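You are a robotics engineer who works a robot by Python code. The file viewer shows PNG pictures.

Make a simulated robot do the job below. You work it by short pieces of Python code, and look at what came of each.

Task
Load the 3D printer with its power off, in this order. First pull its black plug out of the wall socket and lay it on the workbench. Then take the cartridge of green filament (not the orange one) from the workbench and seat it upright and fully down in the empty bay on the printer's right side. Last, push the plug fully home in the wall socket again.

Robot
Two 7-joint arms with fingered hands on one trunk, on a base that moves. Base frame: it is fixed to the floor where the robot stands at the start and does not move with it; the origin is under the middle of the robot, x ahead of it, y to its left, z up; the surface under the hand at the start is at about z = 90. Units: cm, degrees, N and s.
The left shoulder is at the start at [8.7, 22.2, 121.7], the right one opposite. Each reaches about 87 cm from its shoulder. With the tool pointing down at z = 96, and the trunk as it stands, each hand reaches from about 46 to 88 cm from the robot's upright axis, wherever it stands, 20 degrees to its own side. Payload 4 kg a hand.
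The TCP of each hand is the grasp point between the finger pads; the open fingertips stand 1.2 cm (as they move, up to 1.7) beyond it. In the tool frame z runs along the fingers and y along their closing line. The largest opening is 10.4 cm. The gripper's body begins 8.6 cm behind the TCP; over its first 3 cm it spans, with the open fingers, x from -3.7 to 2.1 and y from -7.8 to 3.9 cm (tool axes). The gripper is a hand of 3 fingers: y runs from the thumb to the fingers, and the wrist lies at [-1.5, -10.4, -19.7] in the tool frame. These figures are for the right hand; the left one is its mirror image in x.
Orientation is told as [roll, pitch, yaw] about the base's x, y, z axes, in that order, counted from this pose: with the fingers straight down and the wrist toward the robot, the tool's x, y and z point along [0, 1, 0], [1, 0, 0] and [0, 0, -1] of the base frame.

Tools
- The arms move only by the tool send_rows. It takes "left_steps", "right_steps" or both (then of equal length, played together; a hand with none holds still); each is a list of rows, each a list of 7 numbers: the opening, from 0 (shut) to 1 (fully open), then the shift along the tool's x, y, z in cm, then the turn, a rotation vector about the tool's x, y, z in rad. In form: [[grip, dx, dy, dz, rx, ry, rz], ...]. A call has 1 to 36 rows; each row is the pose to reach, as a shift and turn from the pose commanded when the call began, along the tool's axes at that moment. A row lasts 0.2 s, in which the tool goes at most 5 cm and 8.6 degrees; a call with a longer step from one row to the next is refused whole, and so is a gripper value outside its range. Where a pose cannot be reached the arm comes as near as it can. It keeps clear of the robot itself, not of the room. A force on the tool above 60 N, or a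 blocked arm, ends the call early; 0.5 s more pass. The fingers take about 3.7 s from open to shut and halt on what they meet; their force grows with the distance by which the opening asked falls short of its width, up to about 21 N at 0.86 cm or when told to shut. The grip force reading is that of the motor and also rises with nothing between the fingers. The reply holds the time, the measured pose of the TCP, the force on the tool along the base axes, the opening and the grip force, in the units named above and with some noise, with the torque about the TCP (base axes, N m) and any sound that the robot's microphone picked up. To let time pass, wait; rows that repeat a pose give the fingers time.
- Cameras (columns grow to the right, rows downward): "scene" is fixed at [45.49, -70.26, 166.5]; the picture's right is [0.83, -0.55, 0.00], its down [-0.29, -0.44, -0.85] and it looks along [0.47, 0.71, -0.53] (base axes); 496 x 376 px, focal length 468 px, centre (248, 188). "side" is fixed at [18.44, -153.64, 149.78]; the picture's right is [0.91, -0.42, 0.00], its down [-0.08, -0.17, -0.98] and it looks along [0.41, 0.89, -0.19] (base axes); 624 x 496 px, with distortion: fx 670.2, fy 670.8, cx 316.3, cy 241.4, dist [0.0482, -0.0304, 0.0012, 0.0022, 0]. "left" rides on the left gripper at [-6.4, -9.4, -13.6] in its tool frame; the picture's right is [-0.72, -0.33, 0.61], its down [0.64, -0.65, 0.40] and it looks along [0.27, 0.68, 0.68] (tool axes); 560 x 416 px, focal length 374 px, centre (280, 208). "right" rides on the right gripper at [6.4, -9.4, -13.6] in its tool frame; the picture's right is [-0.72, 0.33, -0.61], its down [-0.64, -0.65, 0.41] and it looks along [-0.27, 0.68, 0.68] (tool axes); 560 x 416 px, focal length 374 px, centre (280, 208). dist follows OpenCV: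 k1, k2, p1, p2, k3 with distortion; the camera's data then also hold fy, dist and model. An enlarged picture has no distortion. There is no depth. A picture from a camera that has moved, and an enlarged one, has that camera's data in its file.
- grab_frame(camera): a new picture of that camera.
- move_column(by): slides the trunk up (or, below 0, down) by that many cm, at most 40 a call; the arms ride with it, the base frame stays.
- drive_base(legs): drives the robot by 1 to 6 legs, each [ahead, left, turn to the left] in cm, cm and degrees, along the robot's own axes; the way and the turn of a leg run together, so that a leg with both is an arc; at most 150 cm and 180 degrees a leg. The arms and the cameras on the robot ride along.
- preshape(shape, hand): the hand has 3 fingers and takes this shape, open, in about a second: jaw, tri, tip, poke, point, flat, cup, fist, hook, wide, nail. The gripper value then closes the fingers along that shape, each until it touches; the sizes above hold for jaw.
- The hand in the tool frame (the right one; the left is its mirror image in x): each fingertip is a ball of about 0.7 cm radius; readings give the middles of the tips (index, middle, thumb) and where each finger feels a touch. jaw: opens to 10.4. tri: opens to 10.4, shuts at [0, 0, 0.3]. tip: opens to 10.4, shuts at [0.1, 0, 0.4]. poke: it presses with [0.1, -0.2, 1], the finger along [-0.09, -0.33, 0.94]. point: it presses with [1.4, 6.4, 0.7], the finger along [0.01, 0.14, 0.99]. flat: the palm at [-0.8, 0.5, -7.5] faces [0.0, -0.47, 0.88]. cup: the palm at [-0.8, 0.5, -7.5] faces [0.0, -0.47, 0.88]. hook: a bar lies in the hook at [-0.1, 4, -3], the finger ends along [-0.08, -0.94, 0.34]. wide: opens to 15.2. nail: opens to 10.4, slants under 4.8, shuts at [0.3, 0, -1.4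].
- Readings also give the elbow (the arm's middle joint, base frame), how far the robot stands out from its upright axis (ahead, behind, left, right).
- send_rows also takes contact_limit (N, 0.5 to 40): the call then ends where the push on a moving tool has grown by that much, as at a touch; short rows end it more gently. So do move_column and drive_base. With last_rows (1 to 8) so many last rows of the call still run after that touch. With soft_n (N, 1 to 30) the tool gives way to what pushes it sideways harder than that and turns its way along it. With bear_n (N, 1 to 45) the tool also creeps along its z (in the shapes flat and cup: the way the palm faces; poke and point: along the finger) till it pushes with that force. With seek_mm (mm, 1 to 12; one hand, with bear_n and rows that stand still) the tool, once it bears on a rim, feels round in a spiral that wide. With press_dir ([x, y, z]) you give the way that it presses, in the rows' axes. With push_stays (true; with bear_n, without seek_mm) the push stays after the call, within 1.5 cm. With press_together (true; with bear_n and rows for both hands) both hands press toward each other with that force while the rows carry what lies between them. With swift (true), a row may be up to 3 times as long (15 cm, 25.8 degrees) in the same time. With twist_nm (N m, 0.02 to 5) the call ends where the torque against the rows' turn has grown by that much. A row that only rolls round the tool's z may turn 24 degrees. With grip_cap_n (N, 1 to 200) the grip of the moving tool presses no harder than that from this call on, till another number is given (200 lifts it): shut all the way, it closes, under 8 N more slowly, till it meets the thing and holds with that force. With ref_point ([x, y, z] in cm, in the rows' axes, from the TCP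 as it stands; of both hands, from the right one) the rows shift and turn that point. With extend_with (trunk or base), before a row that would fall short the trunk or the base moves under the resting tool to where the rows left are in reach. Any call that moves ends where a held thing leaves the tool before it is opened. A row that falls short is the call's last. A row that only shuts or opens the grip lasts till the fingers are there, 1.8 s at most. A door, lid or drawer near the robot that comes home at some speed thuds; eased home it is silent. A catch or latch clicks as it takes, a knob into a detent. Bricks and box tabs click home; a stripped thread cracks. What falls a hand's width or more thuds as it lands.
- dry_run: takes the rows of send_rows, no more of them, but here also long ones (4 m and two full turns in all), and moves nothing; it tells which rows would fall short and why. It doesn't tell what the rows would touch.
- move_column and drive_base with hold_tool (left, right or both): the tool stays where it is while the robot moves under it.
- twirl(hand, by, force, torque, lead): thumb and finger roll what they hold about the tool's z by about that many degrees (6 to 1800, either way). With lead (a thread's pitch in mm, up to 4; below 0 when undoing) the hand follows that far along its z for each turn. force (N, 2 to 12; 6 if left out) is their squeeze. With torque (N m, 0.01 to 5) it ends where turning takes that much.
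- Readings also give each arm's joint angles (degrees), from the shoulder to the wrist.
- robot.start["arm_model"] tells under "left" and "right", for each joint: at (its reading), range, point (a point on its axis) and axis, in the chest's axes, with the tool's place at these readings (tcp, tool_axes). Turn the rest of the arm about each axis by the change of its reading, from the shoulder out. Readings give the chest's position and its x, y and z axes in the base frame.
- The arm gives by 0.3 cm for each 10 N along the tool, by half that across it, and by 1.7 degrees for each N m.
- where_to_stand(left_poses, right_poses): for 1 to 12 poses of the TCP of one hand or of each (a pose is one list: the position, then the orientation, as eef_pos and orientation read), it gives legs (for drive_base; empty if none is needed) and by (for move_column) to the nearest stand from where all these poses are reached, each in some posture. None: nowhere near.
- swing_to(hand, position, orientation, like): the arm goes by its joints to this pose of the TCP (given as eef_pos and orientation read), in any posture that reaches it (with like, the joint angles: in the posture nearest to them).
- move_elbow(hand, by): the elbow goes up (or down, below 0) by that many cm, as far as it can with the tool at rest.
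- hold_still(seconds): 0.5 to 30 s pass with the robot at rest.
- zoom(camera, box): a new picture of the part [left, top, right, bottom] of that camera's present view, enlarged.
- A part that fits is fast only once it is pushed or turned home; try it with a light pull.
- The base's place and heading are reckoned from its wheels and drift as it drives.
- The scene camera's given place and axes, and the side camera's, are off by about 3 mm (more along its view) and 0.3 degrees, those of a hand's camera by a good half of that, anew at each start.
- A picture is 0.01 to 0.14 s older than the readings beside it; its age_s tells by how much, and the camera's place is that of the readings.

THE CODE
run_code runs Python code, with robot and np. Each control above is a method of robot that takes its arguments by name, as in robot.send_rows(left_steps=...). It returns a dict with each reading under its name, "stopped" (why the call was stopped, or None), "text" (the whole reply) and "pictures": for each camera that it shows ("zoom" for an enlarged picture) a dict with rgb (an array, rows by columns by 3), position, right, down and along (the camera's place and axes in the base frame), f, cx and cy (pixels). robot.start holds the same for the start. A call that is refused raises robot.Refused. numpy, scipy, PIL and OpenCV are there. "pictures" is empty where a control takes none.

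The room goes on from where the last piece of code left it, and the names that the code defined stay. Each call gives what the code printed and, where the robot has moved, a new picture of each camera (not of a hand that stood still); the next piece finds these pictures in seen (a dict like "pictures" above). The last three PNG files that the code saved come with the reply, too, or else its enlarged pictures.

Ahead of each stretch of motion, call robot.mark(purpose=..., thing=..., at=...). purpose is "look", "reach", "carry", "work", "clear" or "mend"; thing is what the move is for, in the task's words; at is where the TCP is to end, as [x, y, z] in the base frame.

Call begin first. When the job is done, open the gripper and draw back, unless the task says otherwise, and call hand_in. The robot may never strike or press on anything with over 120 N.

Request:
begin()

```text
The code runs in /workdir/runs/start0.
time_s: 0.0
left_eef_pos: [57.08, 21.67, 115.71]
left_orientation: [-0.1, 0.2, 0.0]
left_ft_force: [-0.7, -0.4, -1.0]
left_wrist_torque: [0.01, 0.0, 0.01]
left_width: 10.36
left_gripper_force: 0.1
left_shape: jaw
left_fingertips: [[-0.61, 5.77, 0.29], [1.14, 5.93, 0.39], [0.05, -5.95, 0.22]]
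left_joint angles: [55.4, 52.5, -16.5, 113.2, 55.0, -107.8, 44.2]
left_elbow: [32.33, 43.09, 114.8]
right_eef_pos: [58.87, -21.34, 113.89]
right_orientation: [-0.1, 0.1, 0.0]
right_ft_force: [0.2, 0.6, -0.1]
right_wrist_torque: [0.01, 0.02, 0.02]
right_width: 10.36
right_gripper_force: 0.1
right_shape: jaw
right_fingertips: [[0.61, 5.8, 0.34], [-1.07, 5.92, 0.37], [0.01, -5.9, 0.22]]
right_joint angles: [70.9, 71.3, -46.8, 111.8, -110.8, 84.1, -125.2]
right_elbow: [29.15, -46.96, 125.04]
trunk travel left (down, up): [-62.4, 31.6]
robot x, y, heading: [-0.34, 0.1, 0.1]
stands out: [66.5, 34.3, 51.0, 54.3]
chest position: [0.3, 0.04, 120.85]
chest axes: [[1.0, 0.0, -0.0027], [0.0, 1.0, 0.0001], [0.0027, -0.0001, 1.0]]
at 0 s; pictures: scene, right, left, side
```

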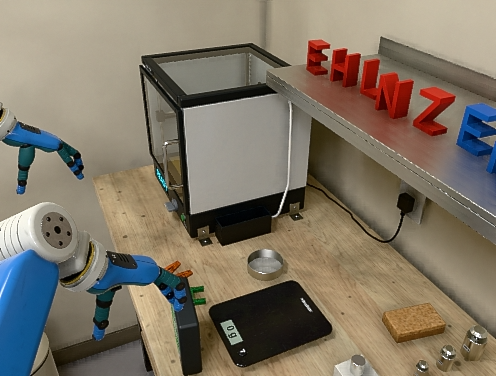

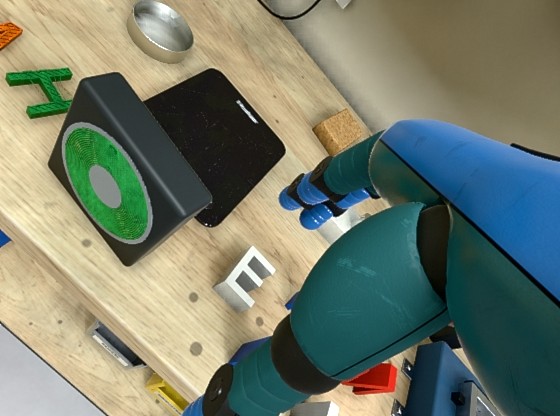

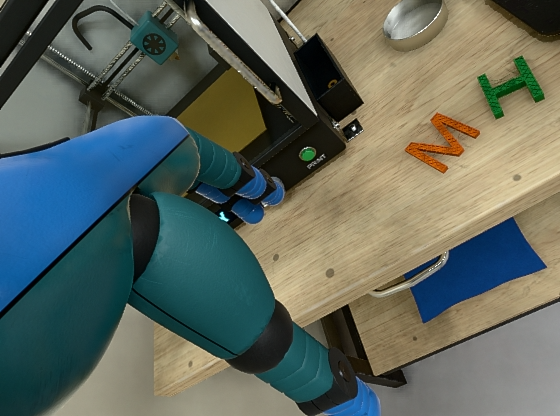

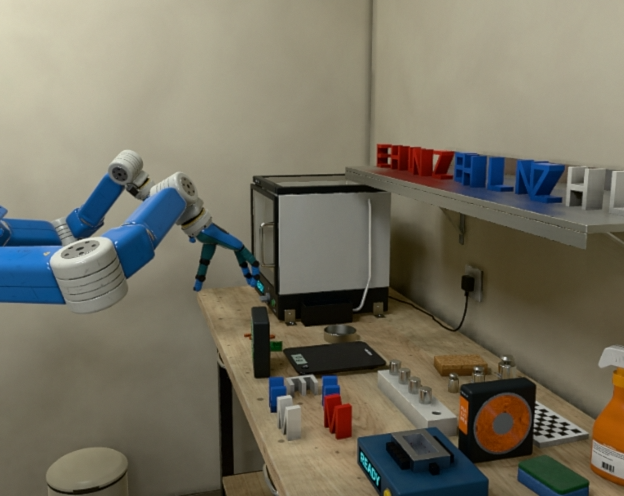

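```python
import pprint
print(robot.start.keys())
pprint.pprint(robot.start['arm_model'])
for k,p in robot.start['pictures'].items():
    print(k,{a:b for a,b in p.items() if a!='rgb'})
z1=robot.zoom(camera='scene',box=[365,170,455,250])
z2=robot.zoom(camera='side',box=[425,245,515,335])
z3=robot.zoom(camera='scene',box=[180,165,320,265])
print(z1['text']);print({a:b for a,b in z1['pictures']['zoom'].items() if a!='rgb'})
```

```text
dict_keys(['stopped', 'text', 'time_s', 'left_eef_pos', 'left_orientation', 'left_ft_force', 'left_wrist_torque', 'left_width', 'left_gripper_force', 'left_shape', 'left_fingertips', 'left_joint angles', 'left_elbow', 'right_eef_pos', 'right_orientation', 'right_ft_force', 'right_wrist_torque', 'right_width', 'right_gripper_force', 'right_shape', 'right_fingertips', 'right_joint angles', 'right_elbow', 'trunk travel left (down, up)', 'robot x, y, heading', 'stands out', 'chest position', 'chest axes', 'pictures', 'arm_model'])
{'left': {'at': [55.38, 52.49, -16.46, 113.18, 55.02, -107.82, 44.2],
          'axis': [[0.0008, -0.9554, -0.2954],
                   [0.566, -0.2431, 0.7877],
                   [-0.6724, -0.689, 0.2705],
                   [0.2971, -0.5859, -0.754],
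                   [-0.3586, 0.6633, -0.6568],
                   [-0.5547, -0.7173, -0.4216],
                   [-0.605, -0.0002, 0.7962]],
          'point': [[6.67, 15.51, 0.1],
                    [8.37, 22.25, 0.96],
                    [14.82, 28.87, -1.64],
                    [31.92, 43.02, -5.9],
                    [38.25, 37.62, 0.79],
                    [46.05, 23.19, 15.08],
                    [49.38, 23.19, 10.7]],
          'range': [[-66.0, 170.0],
                    [-23.0, 147.0],
                    [-147.0, 147.0],
                    [2.0, 144.0],
                    [-164.0, 164.0],
                    [-115.0, 115.0],
                    [-172.0, 172.0]],
          'slides': [False, False, False, False, False, False, False],
          'tcp': [56.57, 21.68, -4.6],
          'tool_axes': [[-0.0006, 1.0, -0.0002],
                        [1.0, 0.0006, 0.004],
                        [0.004, -0.0002, -1.0]]},
 'right': {'at': [70.89, 71.3, -46.8, 111.82, -110.78, 84.06, -125.23],
           'axis': [[-0.0008, -0.9553, 0.2956],
                    [-0.3249, -0.2793, -0.9035],
                    [0.5538, -0.8307, 0.0576],
                    [-0.2879, -0.126, 0.9493],
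                    [0.5195, 0.8123, 0.2653],
                    [-0.6501, 0.5772, -0.4942],
                    [0.6054, 0.0003, -0.7959]],
           'point': [[6.67, -15.49, 0.11],
                     [8.62, -22.07, 1.44],
                     [13.94, -30.05, 2.0],
                     [28.69, -47.03, 4.21],
                     [36.42, -40.42, 7.44],
                     [47.72, -22.74, 13.21],
                     [51.05, -22.74, 8.83]],
           'range': [[-66.0, 170.0],
                     [-23.0, 147.0],
                     [-147.0, 147.0],
                     [2.0, 144.0],
                     [-164.0, 164.0],
                     [-115.0, 115.0],
                     [-172.0, 172.0]],
           'slides': [False, False, False, False, False, False, False],
           'tcp': [58.25, -21.23, -6.47],
           'tool_axes': [[0.0001, 1.0, 0.0004],
                         [1.0, -0.0001, 0.0045],
                         [0.0045, 0.0004, -1.0]]}}
scene {'position': array([ 45.49, -70.26, 166.5 ]), 'right': array([ 0.8344, -0.5511,  0.    ]), 'down': array([-0.2921, -0.4423, -0.8479]), 'along': array([ 0.4673,  0.7075, -0.5301]), 'f': 467.9, 'cx': 248.0, 'cy': 188.0, 'age_s': 0.035}
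right {'position': array([ 49.43, -14.92, 127.5 ]), 'right': array([ 0.3273, -0.7201,  0.6118]), 'down': array([-0.653 , -0.6404, -0.4043]), 'along': array([ 0.6829, -0.2672, -0.6798]), 'f': 374.2, 'cx': 280.0, 'cy': 208.0, 'age_s': 0.048}
left {'position': array([ 47.9 ,  15.2 , 129.27]), 'right': array([-0.327 , -0.7197, -0.6125]), 'down': array([-0.6535,  0.6403, -0.4036]), 'along': array([ 0.6826,  0.2683, -0.6797]), 'f': 374.2, 'cx': 280.0, 'cy': 208.0, 'age_s': 0.037}
side {'position': array([  18.44, -153.64,  149.78]), 'right': array([ 0.9074, -0.4203,  0.    ]), 'down': array([-0.0808, -0.1744, -0.9814]), 'along': array([ 0.4124,  0.8905, -0.1922]), 'f': 670.2, 'cx': 316.3, 'cy': 241.4, 'fy': 670.8, 'dist': array([ 0.0482, -0.0304,  0.0012,  0.0022,  0.    ]), 'model': 'radial', 'age_s': 0.09}
4.70 times; it has an f, cx and cy of its own
{'position': array([ 45.49, -70.26, 166.5 ]), 'right': array([ 0.8344, -0.5511,  0.    ]), 'down': array([-0.2921, -0.4423, -0.8479]), 'along': array([ 0.4673,  0.7075, -0.5301]), 'f': 2198.9, 'cx': -513.4, 'cy': 84.6, 'age_s': 0.035}
at 0 s; pictures: 002_zoom.png, 003_zoom.png, 004_zoom.png
```

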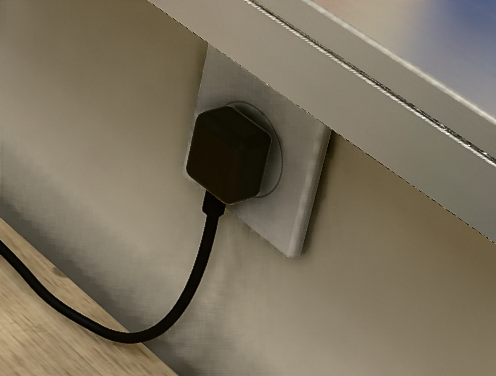

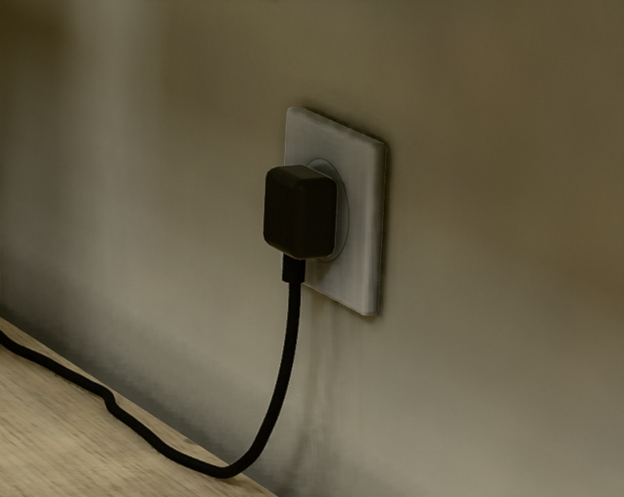

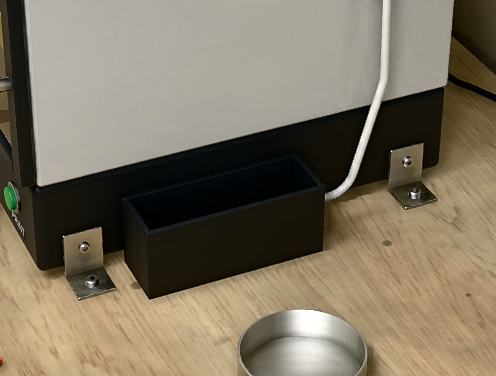

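```python
import cv2
from PIL import Image
from scipy.spatial.transform import Rotation as Rot, Slerp
Z={}
Z['plug_scene']=z1['pictures']['zoom'];Z['plug_side']=z2['pictures']['zoom'];Z['bay_scene']=z3['pictures']['zoom']
S0=robot.start['pictures']
def ray(p,u,v):
    if 'dist' in p and p['dist'] is not None and np.any(p['dist']):
        K=np.array([[p['f'],0,p['cx']],[0,p.get('fy',p['f']),p['cy']],[0,0,1]])
        x,y=cv2.undistortPoints(np.array([[[u,v]]],float),K,np.array(p['dist']))[0,0]
    else:
        x=(u-p['cx'])/p['f'];y=(v-p['cy'])/p.get('fy',p['f'])
    d=x*np.array(p['right'])+y*np.array(p['down'])+np.array(p['along'])
    return np.array(p['position'],float),d/np.linalg.norm(d)
def onplane(p,u,v,val,ax=2):
    o,d=ray(p,u,v);return o+d*(val-o[ax])/d[ax]
def tri(*obs):
    A=np.zeros((3,3));b=np.zeros(3);rs=[]
    for p,u,v in obs:
        o,d=ray(p,u,v);M=np.eye(3)-np.outer(d,d);A+=M;b+=M@o;rs.append((o,M))
    X=np.linalg.solve(A,b)
    return X.round(2),[round(float(np.linalg.norm(M@(X-o))),2) for o,M in rs]
def proj(p,X):
    X=np.atleast_2d(np.array(X,float))-p['position']
    c=np.stack([X@p['right'],X@p['down'],X@p['along']],1)
    if 'dist' in p and p['dist'] is not None and np.any(p['dist']):
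        K=np.array([[p['f'],0,p['cx']],[0,p.get('fy',p['f']),p['cy']],[0,0,1]])
        return cv2.projectPoints(c,np.zeros(3),np.zeros(3),K,np.array(p['dist']))[0][:,0]
    return np.stack([c[:,0]/c[:,2]*p['f']+p['cx'],c[:,1]/c[:,2]*p.get('fy',p['f'])+p['cy']],1)
def zoom(name,cam,box):
    Z[name]=robot.zoom(camera=cam,box=box)['pictures']['zoom'];return Z[name]
def save(p,name,gamma=1.0,scale=1):
    im=p['rgb'] if isinstance(p,dict) else p
    im=(255*(im/255.)**gamma).astype(np.uint8)
    if scale!=1: im=cv2.resize(im,None,fx=scale,fy=scale,interpolation=cv2.INTER_CUBIC)
    Image.fromarray(im).save(name)
np.set_printoptions(precision=2,suppress=True)
zoom('bay_side','side',[275,270,395,350]);zoom('bay_left','left',[270,20,400,140]);zoom('cart_side','side',[215,295,315,385])
save(Z['bay_side'],'a.png',.5);save(Z['bay_left'],'b.png',.5);save(Z['cart_side'],'c.png',.6)
```

```text
at 0 s; pictures: a.png, b.png, c.png
```

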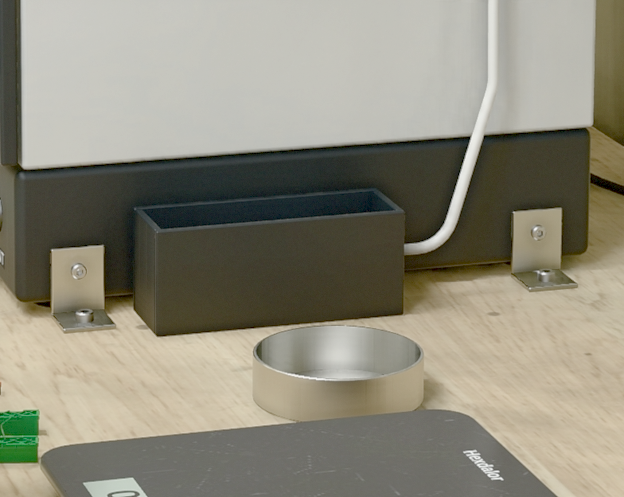

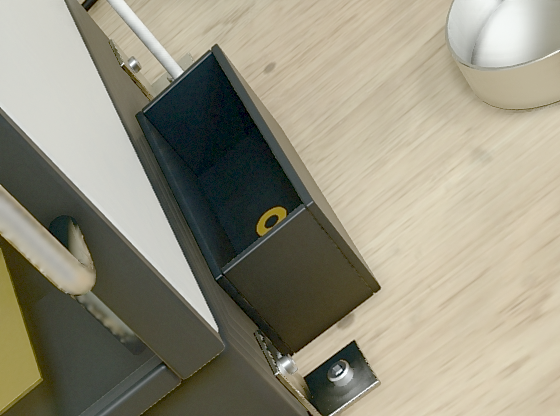

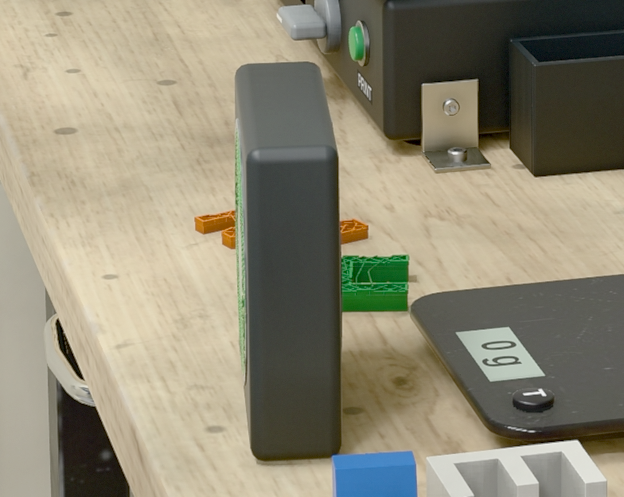

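```python
zoom('cart_scene','scene',[130,266,270,376]);zoom('cart_right','right',[10,60,270,275]);zoom('shelf_side','side',[330,130,624,370])
save(Z['cart_scene'],'a.png',.6);save(Z['cart_right'],'b.png',.7);save(Z['shelf_side'],'c.png',.7)
```

```text
at 0 s; pictures: a.png, b.png, c.png
```

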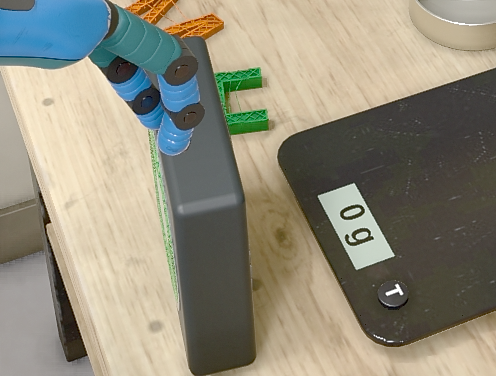

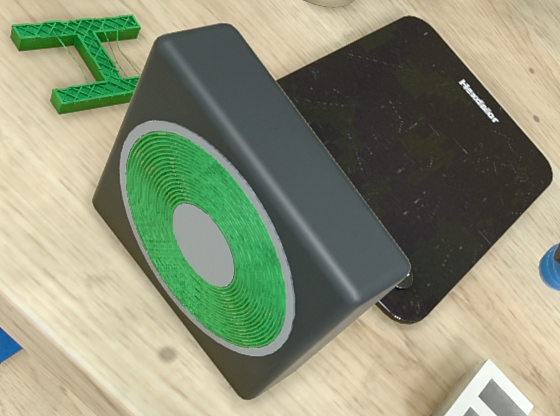

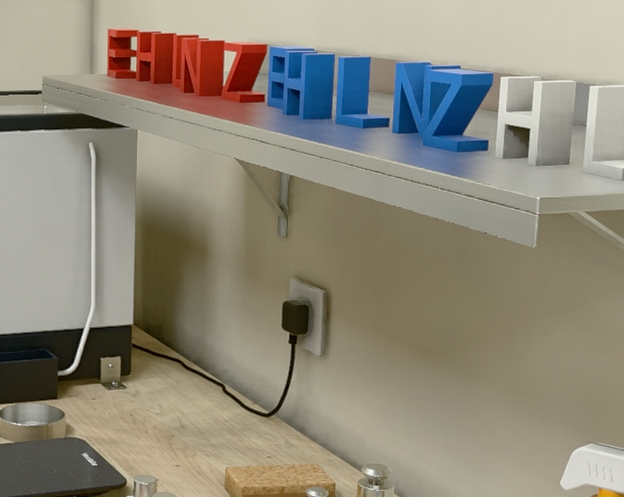

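```python
bs,bd,bl=Z['bay_scene'],Z['bay_side'],Z['bay_left']
print('bay')
print(tri((bs,123,199),(bd,134,208),(bl,219,275)))
print(tri((bs,146,232),(bd,156,231),(bl,311,202)))
print(tri((bs,326,187),(bd,404,211),(bl,217,44)))
print(tri((bs,297,154),(bd,375,188),(bl,138,113)))
print(tri((bs,149,299),(bd,157,336),(bl,381,289)))
print(tri((bs,323,250),(bd,403,313)))
cs,cd,cr=Z['cart_scene'],Z['cart_side'],Z['cart_right']
print('cart')
print(tri((cs,178,210),(cd,250,151),(cr,354,304)))
print(tri((cs,243,198),(cd,336,149),(cr,411,270)))
print(tri((cd,237,65),(cr,160,37)))
print(tri((cs,204,37),(cd,318,63),(cr,228,23)))
print(tri((cs,190,378),(cd,252,460),(cr,248,402)))
ps,pd=Z['plug_scene'],Z['plug_side']
print('plate'); print(tri((ps,294,258),(pd,367,317)))
print('relief',tri((ps,213,214),(pd,293,282)))
print('shelf',tri((S0['scene'],266,69),(Z['shelf_side'],43,76)))
zoom('plug_scene2','scene',[375,178,440,230]);zoom('plug_side2','side',[440,258,500,308])
save(Z['plug_scene2'],'a.png',.45,2);save(Z['plug_side2'],'b.png',.45,2)
```

```text
bay
(array([92.14, 15.82, 96.21]), [0.18, 0.3, 0.17])
(array([91.46, 11.37, 96.21]), [0.24, 0.32, 0.16])
(array([105.32,   9.09,  96.12]), [0.17, 0.23, 0.09])
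(array([105.97,  13.73,  96.17]), [0.17, 0.26, 0.11])
(array([91.46, 11.28, 90.31]), [0.2, 0.29, 0.17])
(array([105.72,   9.83,  89.84]), [0.11, 0.11])
cart
(array([ 66.12, -17.56, 103.38]), [0.22, 0.09, 0.15])
(array([ 69.33, -18.63, 103.32]), [0.19, 0.08, 0.14])
(array([ 69.87,  -5.6 , 103.27]), [0.15, 0.15])
(array([ 73.27,  -6.42, 103.06]), [0.06, 0.06, 0.01])
(array([ 65.93, -17.66,  90.38]), [0.25, 0.22, 0.21])
plate
(array([128.1 , -18.39, 100.63]), [0.14, 0.14])
relief (array([126.9 , -14.18, 101.36]), [0.07, 0.07])
shelf (array([103.61,  10.84, 134.53]), [0.12, 0.12])
at 0 s; pictures: a.png, b.png
```

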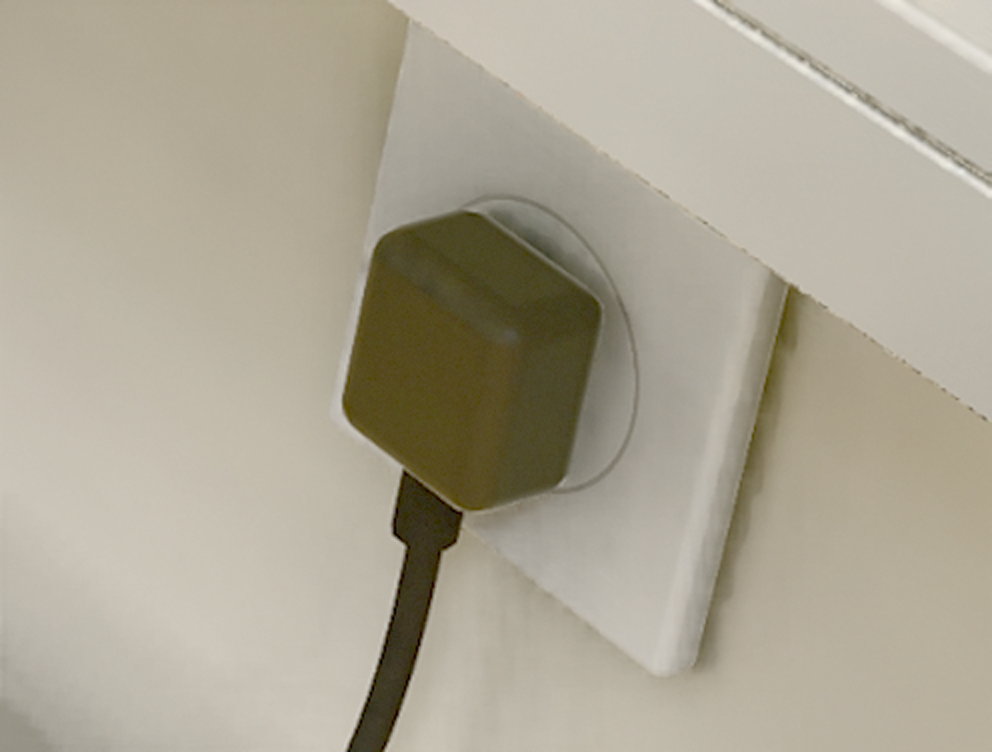

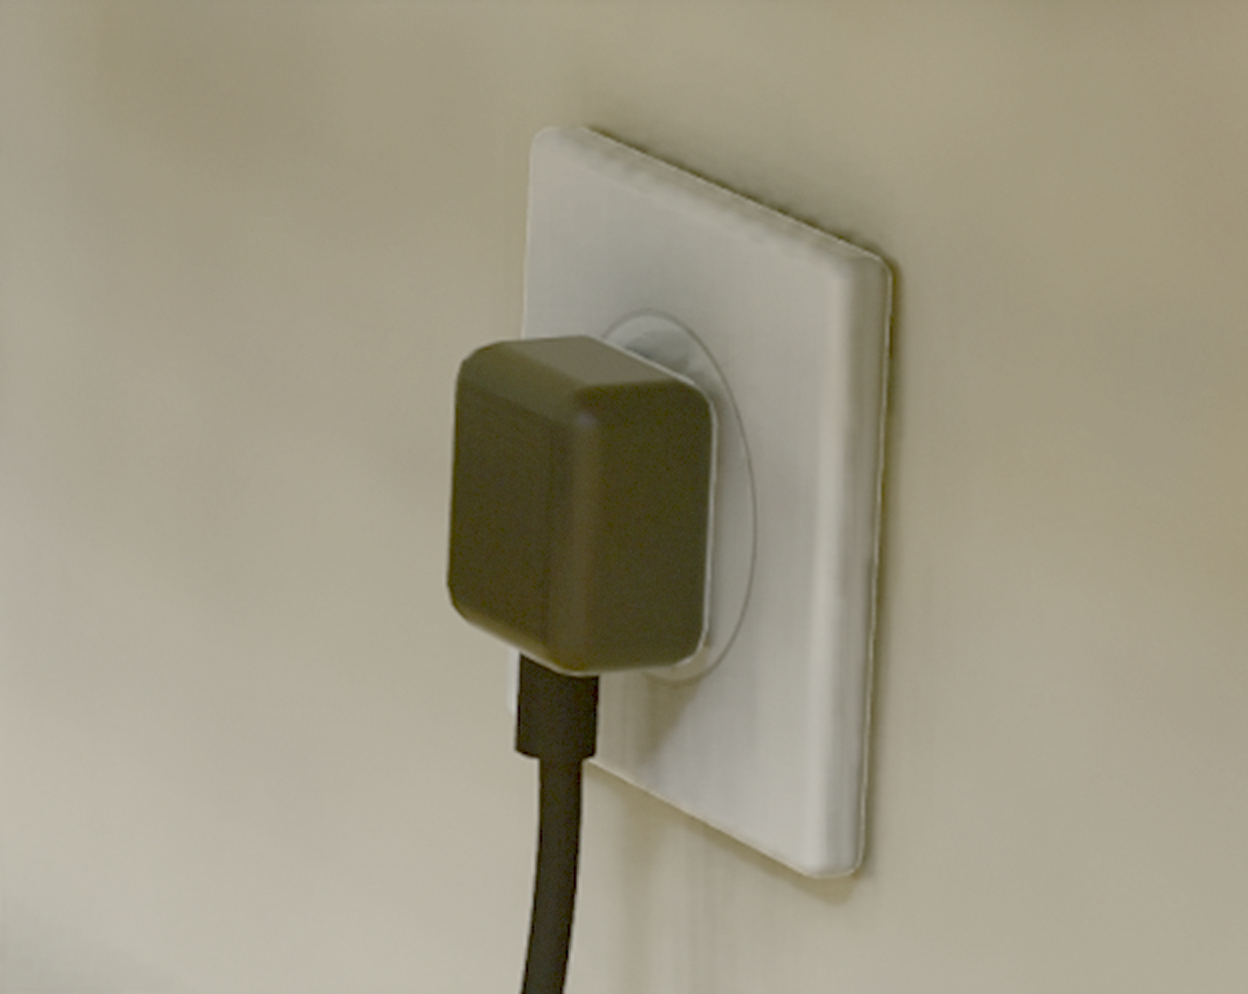

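```python
sc=robot.grab_frame(camera='scene')['pictures']['scene'];sd=robot.grab_frame(camera='side')['pictures']['side']
zoom('s1','scene',[280,170,496,376]);zoom('s2','side',[250,300,624,496])
save(sc,'a.png',.8,2);save(sd,'b.png',.7,2);save(Z['s1'],'c.png',.8,2)
```

```text
at 0 s; pictures: a.png, b.png, c.png
```

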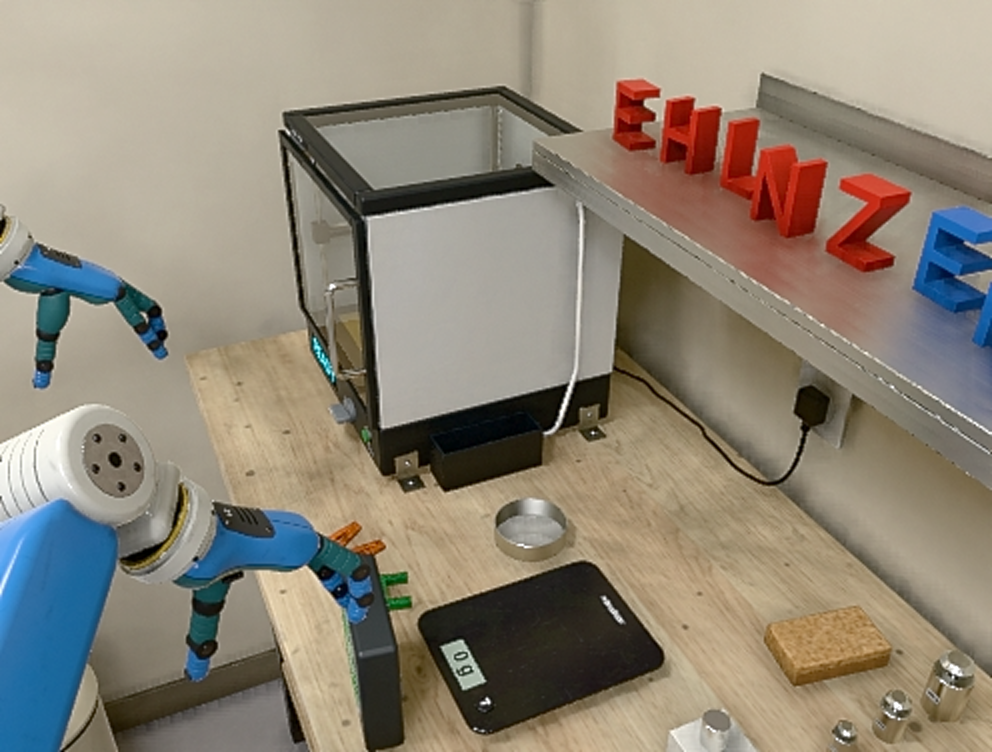

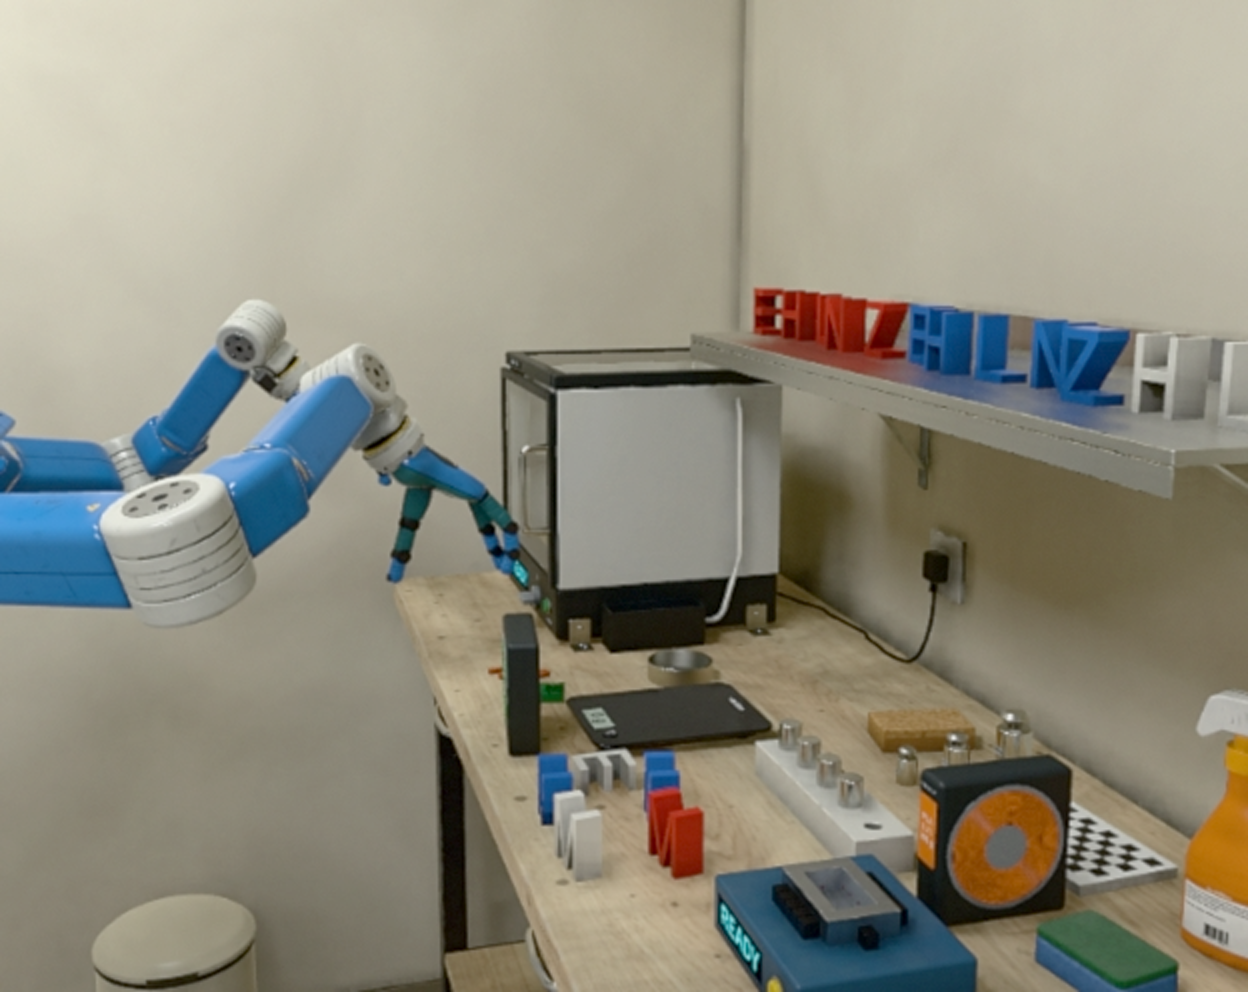

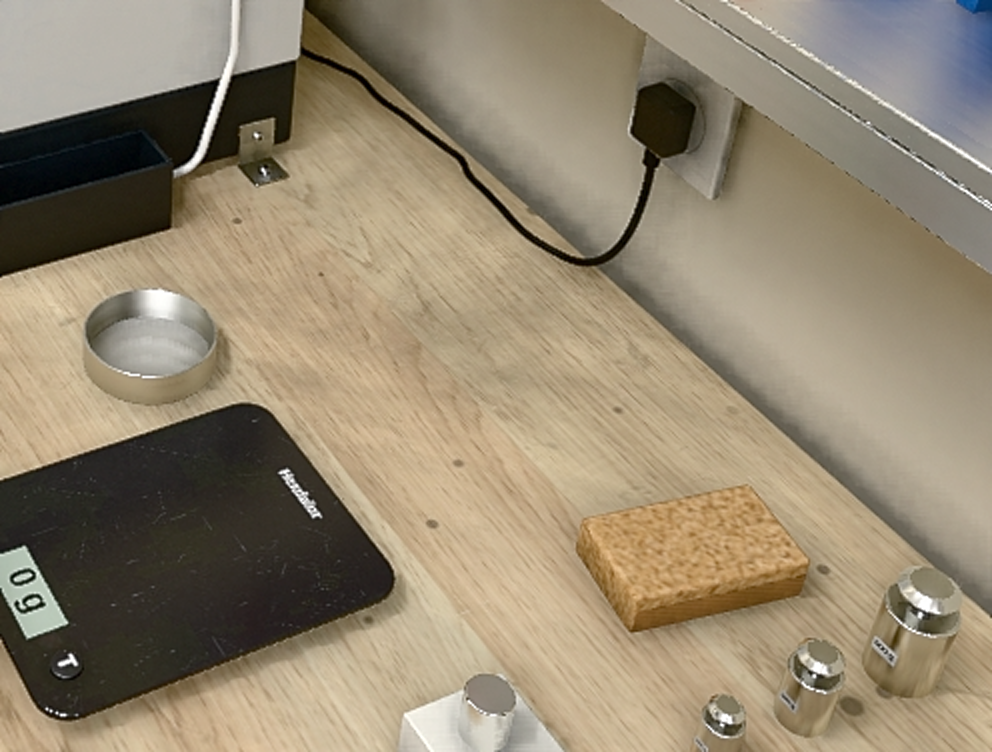

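```python
s1=Z['s1']
for uv in [(320,22),(620,285),(990,612)]: print('back',onplane(s1,uv[0]/2,uv[1]/2,90.1))
for uv in [(187,356),(310,750)]: print('front',onplane(sc,uv[0]/2,uv[1]/2,90.1))
for uv in [(397,582),(575,990)]: print('front side',onplane(sd,uv[0]/2,uv[1]/2,90.1))
for uv in [(790,581),(1180,835)]: print('back side',onplane(sd,uv[0]/2,uv[1]/2,90.1))
for uv in [(534,139),(990,432)]: print('shelf',onplane(sc,uv[0]/2,uv[1]/2,134.5))
print('shelf side',onplane(Z['shelf_side'],538,198,134.5), onplane(Z['shelf_side'],43,76,134.5))
print('shelf lower', tri((sc,532/2,170/2),(Z['shelf_side'],43,101)))
def ortho(p,z=90.1,x0=50,x1=140,y0=-70,y1=40,s=8):
    ys=np.arange(y1,y0,-1/s);xs=np.arange(x1,x0,-1/s)
    Y,X=np.meshgrid(ys,xs)
    uv=proj(p,np.stack([X.ravel(),Y.ravel(),np.full(X.size,z)],1)).reshape(X.shape+(2,)).astype(np.float32)
    im=cv2.remap(p['rgb'],uv[...,0]-.5,uv[...,1]-.5,cv2.INTER_CUBIC)
    for x in range(int(np.ceil(x0/10)*10),int(x1)+1,10):
        cv2.line(im,(0,int((x1-x)*s)),(im.shape[1],int((x1-x)*s)),(0,255,255),1);cv2.putText(im,str(x),(2,int((x1-x)*s)-2),0,.45,(255,0,255),1)
    for y in range(int(np.ceil(y0/10)*10),int(y1)+1,10):
        cv2.line(im,(int((y1-y)*s),0),(int((y1-y)*s),im.shape[0]),(0,255,255),1);cv2.putText(im,str(y),(int((y1-y)*s)+2,12),0,.45,(255,0,255),1)
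    return im
save(ortho(sc),'a.png');save(ortho(sd),'b.png')
```

```text
back [133.98  26.45  90.1 ]
back [128.05 -13.03  90.1 ]
back [123.22 -44.09  90.1 ]
front [75.04 63.88 90.1 ]
front [ 61.73 -13.97  90.1 ]
front side [74.15 60.92 90.1 ]
front side [ 54.97 -63.87  90.1 ]
back side [134.42  33.72  90.1 ]
back side [119.64 -63.31  90.1 ]
shelf [103.85  10.63 134.5 ]
shelf [ 94.54 -48.77 134.5 ]
shelf side [ 88.64 -87.99 134.5 ] [103.29  10.46 134.5 ]
shelf lower (array([103.2 ,  10.08, 131.26]), [0.08, 0.08])
at 0 s; pictures: a.png, b.png
```

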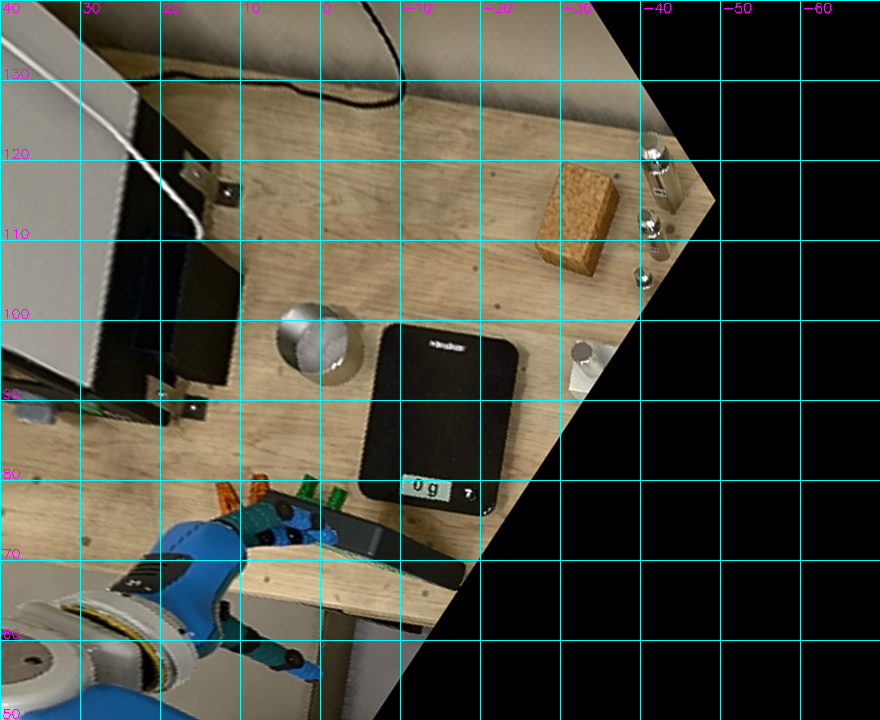

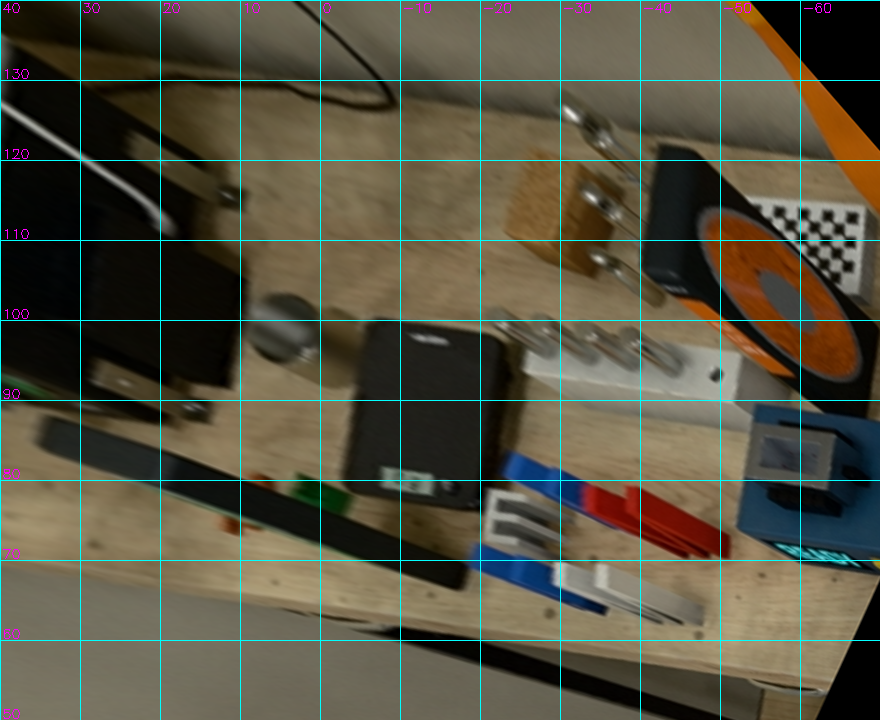

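```python
from scipy.optimize import least_squares
TH=np.radians(-8.7);N=np.array([np.cos(TH),np.sin(TH),0]);T=np.array([-np.sin(TH),np.cos(TH),0]);U=np.array([0,0,1.])
W=np.stack([N,T,U],1)   # bench frame -> base
def sdf(P,h,r):
    q=np.abs(P)-(h-r);return np.linalg.norm(np.maximum(q,0),axis=-1)+np.minimum(q.max(-1),0)-r
def sil(p,pts,c,R,h,r,L=6):
    out=[]
    for u,v in pts:
        o,d=ray(p,u,v);t0=(c-o)@d;ts=t0+np.linspace(-L,L,601)
        out.append(sdf((o+ts[:,None]*d-c)@R,h,r).min())
    return np.array(out)
o1=np.array([(375,245),(385,232),(425,219),(465,210),(480,212),(540,252),(595,290),(602,308),(585,400),(567,475),(555,488),(480,512),(462,510),(400,468),(350,425),(342,405),(358,325)])/2
o2=np.array([(457,370),(465,354),(490,343),(540,338),(585,335),(640,355),(695,383),(712,405),(709,520),(705,640),(690,658),(620,671),(575,675),(520,654),(460,613),(447,585),(452,480)])/2
def f(x):
    return np.r_[sil(Z['plug_scene2'],o1,x[:3]+[0,0,x[7]],W,x[3:6],x[6]),sil(Z['plug_side2'],o2,x[:3]-[0,0,x[7]],W,x[3:6],x[6])]
s=least_squares(f,[127.3,-14.3,104.6,1.3,1.7,2,.4,0]);print(s.x,np.abs(s.fun).max(),s.x[:3]@W)
plugfit=s.x
R0=np.array([[0,1,0],[1,0,0],[0,0,-1.]]).T
def o2R(o): return Rot.from_euler('xyz',o,degrees=True).as_matrix()@R0
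def R2o(R): return Rot.from_matrix(R@R0.T).as_euler('xyz',degrees=True)
def Ryz(y,z):
    z=np.array(z,float);z/=np.linalg.norm(z);y=np.array(y,float);y=y-z*(y@z);y/=np.linalg.norm(y);return np.stack([np.cross(y,z),y,z],1)
def Rplug(pitch,sg=-1):
    a=np.radians(pitch);return Ryz(sg*T,N*np.cos(a)-U*np.sin(a))
P=s.x[:3]
for pit in (0,20):
  for sg in (-1,1):
    r=robot.where_to_stand(right_poses=[list(P)+list(R2o(Rplug(pit,sg)))]);print('R',pit,sg,r['text'])
    r=robot.where_to_stand(left_poses=[list(P)+list(R2o(Rplug(pit,sg)))]);print('L',pit,sg,r['text'])
zoom('low_left','left',[280,200,560,416]);zoom('low_side','side',[170,330,370,496]);zoom('low_right','right',[0,210,260,416])
```

```text
[126.95 -14.33 104.98   1.2    1.72   1.97   0.56   0.14] 0.04519974551552819 [127.66   5.04 104.98]
R 0 -1 legs: [[37.5, 0.0, 0.0], [0.0, 0.0, 60.0]]
by: 0.0
L 0 -1 legs: [[37.5, 7.5, 0.0], [0.0, 0.0, -90.0]]
by: 0.0
R 0 1 legs: [[37.5, 0.0, 0.0], [0.0, 0.0, 60.0]]
by: 0.0
L 0 1 legs: [[30.0, -22.5, 0.0], [0.0, 0.0, -60.0]]
by: -20.0
R 20 -1 legs: [[37.5, 0.0, 0.0], [0.0, 0.0, 60.0]]
by: 0.0
L 20 -1 legs: [[37.5, 7.5, 0.0], [0.0, 0.0, -90.0]]
by: 0.0
R 20 1 legs: [[37.5, 0.0, 0.0], [0.0, 0.0, 60.0]]
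by: 0.0
L 20 1 legs: [[30.0, -22.5, 0.0], [0.0, 0.0, -60.0]]
by: -10.0
at 0 s; pictures: scene, side, 025_zoom.png, 026_zoom.png, 027_zoom.png
```

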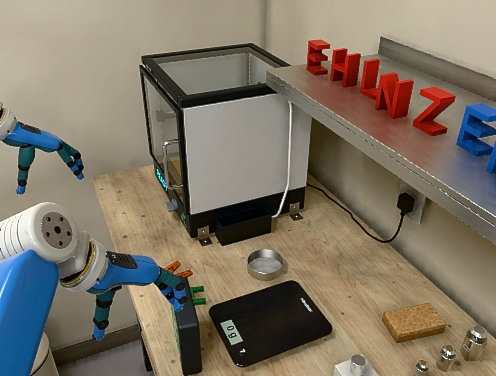

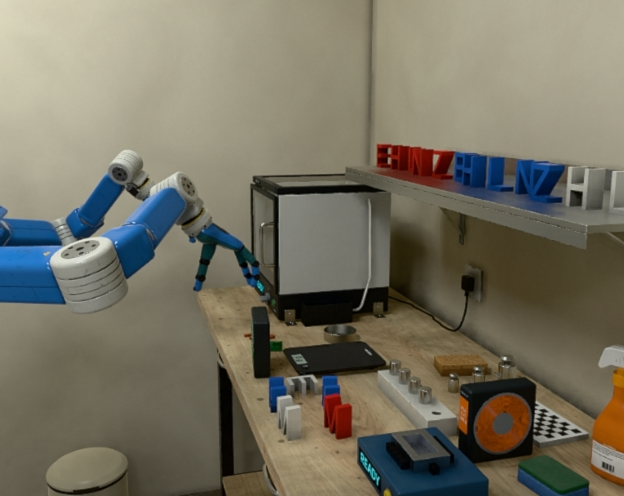

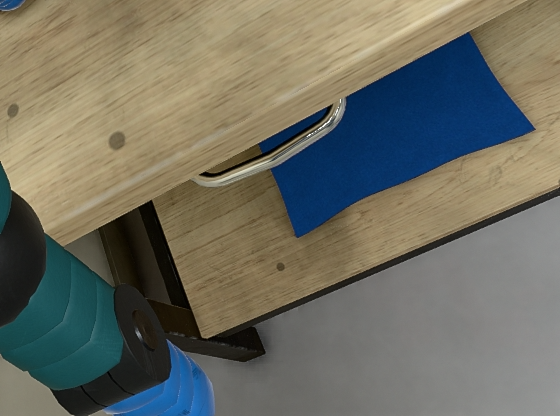

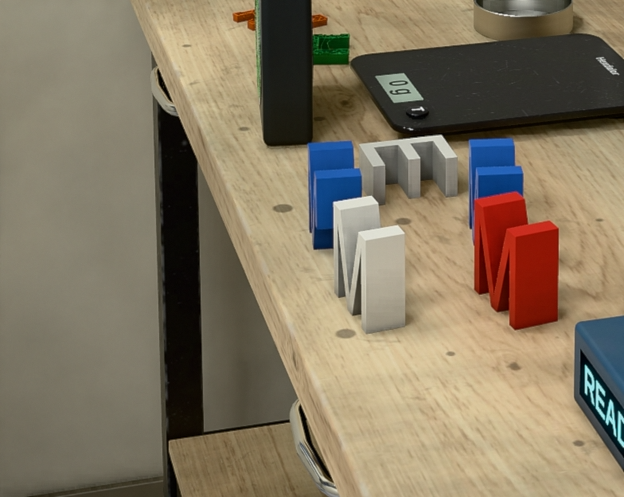

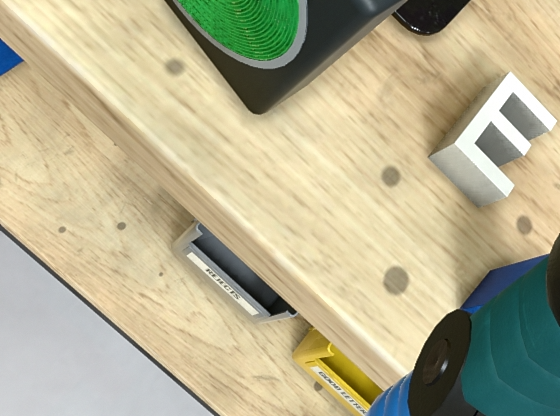

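```python
X,e=tri((Z['low_left'],204,338),(Z['low_side'],169,441));print('low shelf corner',X,e,X@W)
X2=onplane(Z['low_left'],265,353,0);print('foot',X2,X2@W)
for p,uv in [(Z['low_left'],(558,184)),(Z['low_right'],(2,226)),(Z['low_right'],(218,413))]:
    Y=onplane(p,*uv,X[2]);print(Y,Y@W)
print('handle',[ (tri((Z['low_left'],*a),(Z['low_side'],*b))[0]@W, tri((Z['low_left'],*a),(Z['low_side'],*b))[1]) for a,b in [((205,185),(152,72)),((340,118),(163,108))]])
print('front edge',np.array([74.15,60.92,0])@N,np.array([54.97,-63.87,0])@N,np.array([61.73,-13.97,0])@N)
AM=robot.start['arm_model']
def fk(hand,q,full=False):
    m=AM[hand];R=np.eye(3);t=np.zeros(3);pts=[];axs=[]
    for i in range(7):
        a=np.array(m['axis'][i]);a=a/np.linalg.norm(a);p=np.array(m['point'][i])
        pts.append(R@p+t);axs.append(R@a)
        th=np.radians(q[i]-m['at'][i]);K=np.array([[0,-a[2],a[1]],[a[2],0,-a[0]],[-a[1],a[0],0]])
        Ri=np.eye(3)+np.sin(th)*K+(1-np.cos(th))*K@K
        t=R@(p-Ri@p)+t;R=R@Ri
    P=R@np.array(m['tcp'])+t;Rt=R@np.array(m['tool_axes']).T
    return (P,Rt,np.array(pts),np.array(axs)) if full else (P,Rt)
def Rz(d): return Rot.from_euler('z',d,degrees=True).as_matrix()
def Rdown(yaw): return Rz(yaw)@R0
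for name,poses in [('cart',[[69.6,-12,101,0,0,-17]]),('bay',[[98.7,12.5,102,0,0,81]]),('bay0',[[98.7,12.5,102,0,0,-9]]),('mid',[[110,-14,105]+list(R2o(Rplug(0)))]),('mid2',[[118,-14,105]+list(R2o(Rplug(0)))]),('mid3',[[122,-14,105]+list(R2o(Rplug(0)))]),('lay',[[116,-12,92.5]+list(R2o(Rplug(60)))])]:
    print(name,robot.where_to_stand(right_poses=poses)['text'])
```

```text
low shelf corner [78.89 53.31 25.2 ] [0.43, 0.43] [69.92 64.63 25.2 ]
foot [79.8  54.14  0.  ] [70.69 65.59  0.  ]
[72.08  5.18 25.2 ] [70.46 16.03 25.2 ]
[68.94 -8.85 25.2 ] [69.49  1.68 25.2 ]
[ 64.3  -39.93  25.2 ] [ 69.6  -29.75  25.2 ]
handle [(array([65.88, 38.02, 80.03]), [0.51, 0.51]), (array([65.46, 27.43, 80.42]), [0.54, 0.54])]
front edge 64.0820125374033 63.99853754706322 63.13284129155368
cart legs: []
by: 0.0
bay legs: [[37.5, 7.5, 0.0], [0.0, 0.0, 15.0]]
by: 0.0
bay0 legs: [[30.0, 22.5, 0.0]]
by: 0.0
mid legs: [[37.5, 7.5, 0.0]]
by: 0.0
mid2 legs: [[37.5, 7.5, 0.0], [0.0, 0.0, 15.0]]
by: -10.0
mid3 legs: [[37.5, 15.0, 0.0], [0.0, 0.0, 30.0]]
by: 0.0
lay legs: [[37.5, 15.0, 0.0], [0.0, 0.0, 30.0]]
by: -10.0
at 0 s; pictures: scene, side
```

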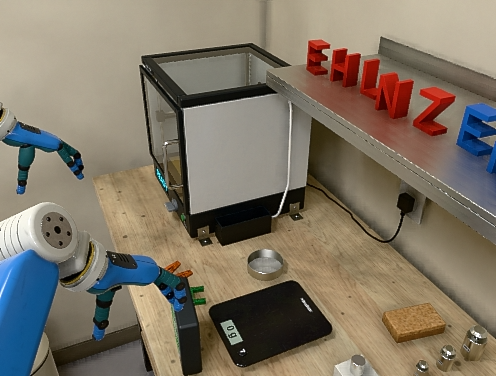

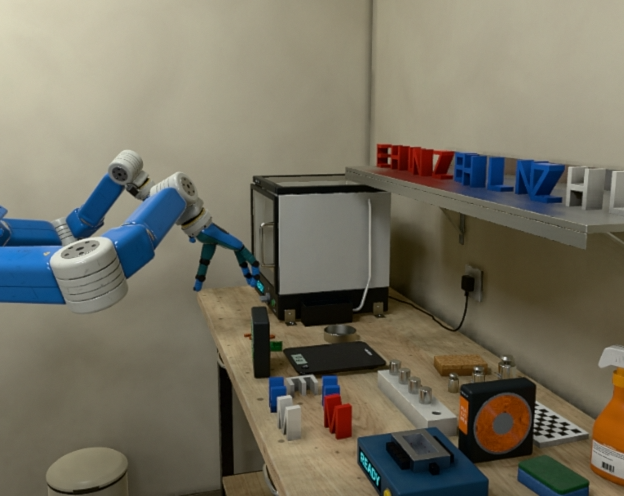

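```python
def onB(p,u,v,val,ax):
    o,d=ray(p,u,v);o=o@W;d=d@W;return o+d*(val-o[ax])/d[ax]
print('room corner',onB(sc,527/2,40/2,129.9,0),onB(sd,742/2,150/2,129.9,0))
print('skirting',onplane(sc,200/2,712/2,0)@W)
def triB(*o):
    X,e=tri(*o);return X@W,e
print('printer side low front',triB((bs,37,186),(bd,22,169),(bl,217,332)))
print('printer side low rear',triB((bs,447,85),(bd,592,127)))
print('printer top front right',triB((sc,368/2,195/2),(sd,557/2,376/2)))
print('printer top front left',triB((sc,284/2,112/2),(sd,507/2,352/2)))
print('handle',triB((sc,330/2,288/2),(sd,524/2,450/2)),triB((sc,336/2,374/2),(sd,523/2,528/2)))
print('knob',triB((sc,331/2,410/2),(sd,520/2,595/2)))
print('tube',triB((sc,580/2,205/2),(sd,739/2,399/2)),triB((bs,384,80),(bd,492,88)))
for X in ([92.14,15.82,96.21],[91.46,11.37,96.21],[105.32,9.09,96.12],[105.97,13.73,96.17]): print(np.array(X)@W)
oc=[(157,40),(165,33),(195,28),(224,22),(234,27),(280,88),(350,182),(408,262),(410,277),(370,308),(300,362),(253,399),(243,399),(200,343),(140,265),(94,205),(93,198),(110,155),(135,95)]
od=[(235,75),(242,64),(280,62),(315,63),(322,72),(330,110),(338,152),(339,250),(340,350),(341,445),(320,459),(260,461),(251,454),(247,415),(235,100)]
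os_=[(204,38),(215,80),(230,140),(244,195),(249,260),(256,355),(250,366),(225,372),(188,368),(183,335)]
def f(x):
    R=Rz(x[7]);return np.r_[sil(cr,oc,x[:3]+[0,0,x[8]],R,x[3:6],x[6],12),sil(cd,od,x[:3]+[0,0,x[9]],R,x[3:6],x[6],12),sil(cs,os_,x[:3]-[0,0,x[8]+x[9]],R,x[3:6],x[6],12),x[8]*.5,x[9]*.5]
s=least_squares(f,[69.6,-12,96.8,1.9,6.5,6.6,.5,-17,0,0],diff_step=None);print(s.x,np.abs(s.fun).max(),s.x[:3]@W);cartfit=s.x
def rel(P0,R0_,P,R): return list(R0_.T@(np.array(P)-P0))+list(Rot.from_matrix(R0_.T@R).as_rotvec())
Pr=np.array(robot.start['right_eef_pos']);Rr=o2R(robot.start['right_orientation'])
def Rcart(yaw,tilt):
    a=np.radians(tilt);return Rz(yaw)@Ryz([np.cos(a),0,np.sin(a)],[np.sin(a),0,-np.cos(a)])
def B(n,t,z): return W@np.array([n,t,z])
seq=[(B(105,5,112),Rplug(10)),(B(120,5,105),Rplug(5)),(B(127.4,5,105),Rplug(5)),(B(122,5,105),Rplug(5)),(B(117,8,92.2),Rplug(55)),(B(110,6,102),Rplug(55)),(B(85,-1,112),Rcart(-40,12)),(B(70.6,-1.4,109),Rcart(-17,12)),(B(70.6,-1.4,101.5),Rcart(-17,12)),(B(72,0,111),Rcart(-17,12)),(B(85,12,111),Rcart(40,12)),(B(95.7,27.3,110),Rcart(81.3,12)),(B(95.7,27.3,102),Rcart(81.3,12))]
def toRobot(seq,Nb,Tb,h):
    b=B(Nb,Tb,0);Rb=Rz(h-8.7);return [(Rb.T@(P-b)+[-.34,.1,0],Rb.T@R) for P,R in seq]
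for st in [(34,25,40),(34,40,40)]:
    r=robot.dry_run(right_steps=[[.5]+rel(Pr,Rr,P,R) for P,R in toRobot(seq,*st)]);print(st,r['text'],r.keys())
```

```text
room corner [129.9   86.   130.41] [129.9   85.39 162.07]
skirting [53.2  82.99  0.  ]
printer side low front (array([82.51, 29.99, 98.86]), [0.23, 0.37, 0.22])
printer side low rear (array([116.17,  30.74,  98.25]), [0.17, 0.17])
printer top front right (array([ 83.52,  32.68, 128.55]), [0.39, 0.39])
printer top front left (array([ 83.01,  67.86, 128.58]), [0.18, 0.18])
handle (array([ 78.44,  32.7 , 118.26]), [0.15, 0.15]) (array([ 77.92,  31.87, 107.29]), [0.11, 0.11])
knob (array([79.69, 44.21, 94.02]), [0.03, 0.03])
tube (array([108.65,  28.64, 124.8 ]), [0.03, 0.03]) (array([109.35,  28.89, 101.49]), [0.19, 0.19])
[88.69 29.58 96.21]
[88.69 25.07 96.21]
[102.73  24.92  96.12]
[102.67  29.6   96.17]
[ 69.56 -12.11  96.85   1.88   6.51   6.71   0.57 -17.65   0.06  -0.22] 0.19241596918831566 [70.59 -1.45 96.85]
(34, 25, 40) right hand would fall short: row 2, 3, 4, 5, 6, 7, 8, 9, 10, 11, 12, 13 (row 2: joint 1, 2 at its end (1 is at the shoulder); short by 3.4 cm and 1.0 degrees; another posture of the arm reaches the last pose; with extend_with the robot looks for a place from which the rows are in reach)
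right fingertips at the last pose, as now bent (base frame): [[51.5, -32.9, 103.0], [52.9, -33.9, 102.9], [44.6, -42.1, 100.7]] dict_keys(['stopped', 'text', 'right hand would fall short', 'right fingertips at the last pose, as now bent (base frame)', 'pictures'])
(34, 40, 40) right hand would fall short: row 1, 2, 3, 4, 5, 6, 8, 9, 10, 11, 12, 13 (row 1: joint 4, 5 at its end (1 is at the shoulder); short by 27.0 cm and 67.0 degrees; another posture of the arm reaches the last pose; with extend_with the robot looks for a place from which the rows are in reach)
right fingertips at the last pose, as now bent (base frame): [[41.9, -44.4, 103.0], [43.3, -45.4, 102.9], [35.0, -53.5, 100.6]] dict_keys(['stopped', 'text', 'right hand would fall short', 'right fingertips at the last pose, as now bent (base frame)', 'pictures'])
at 0 s; pictures: scene, side
```

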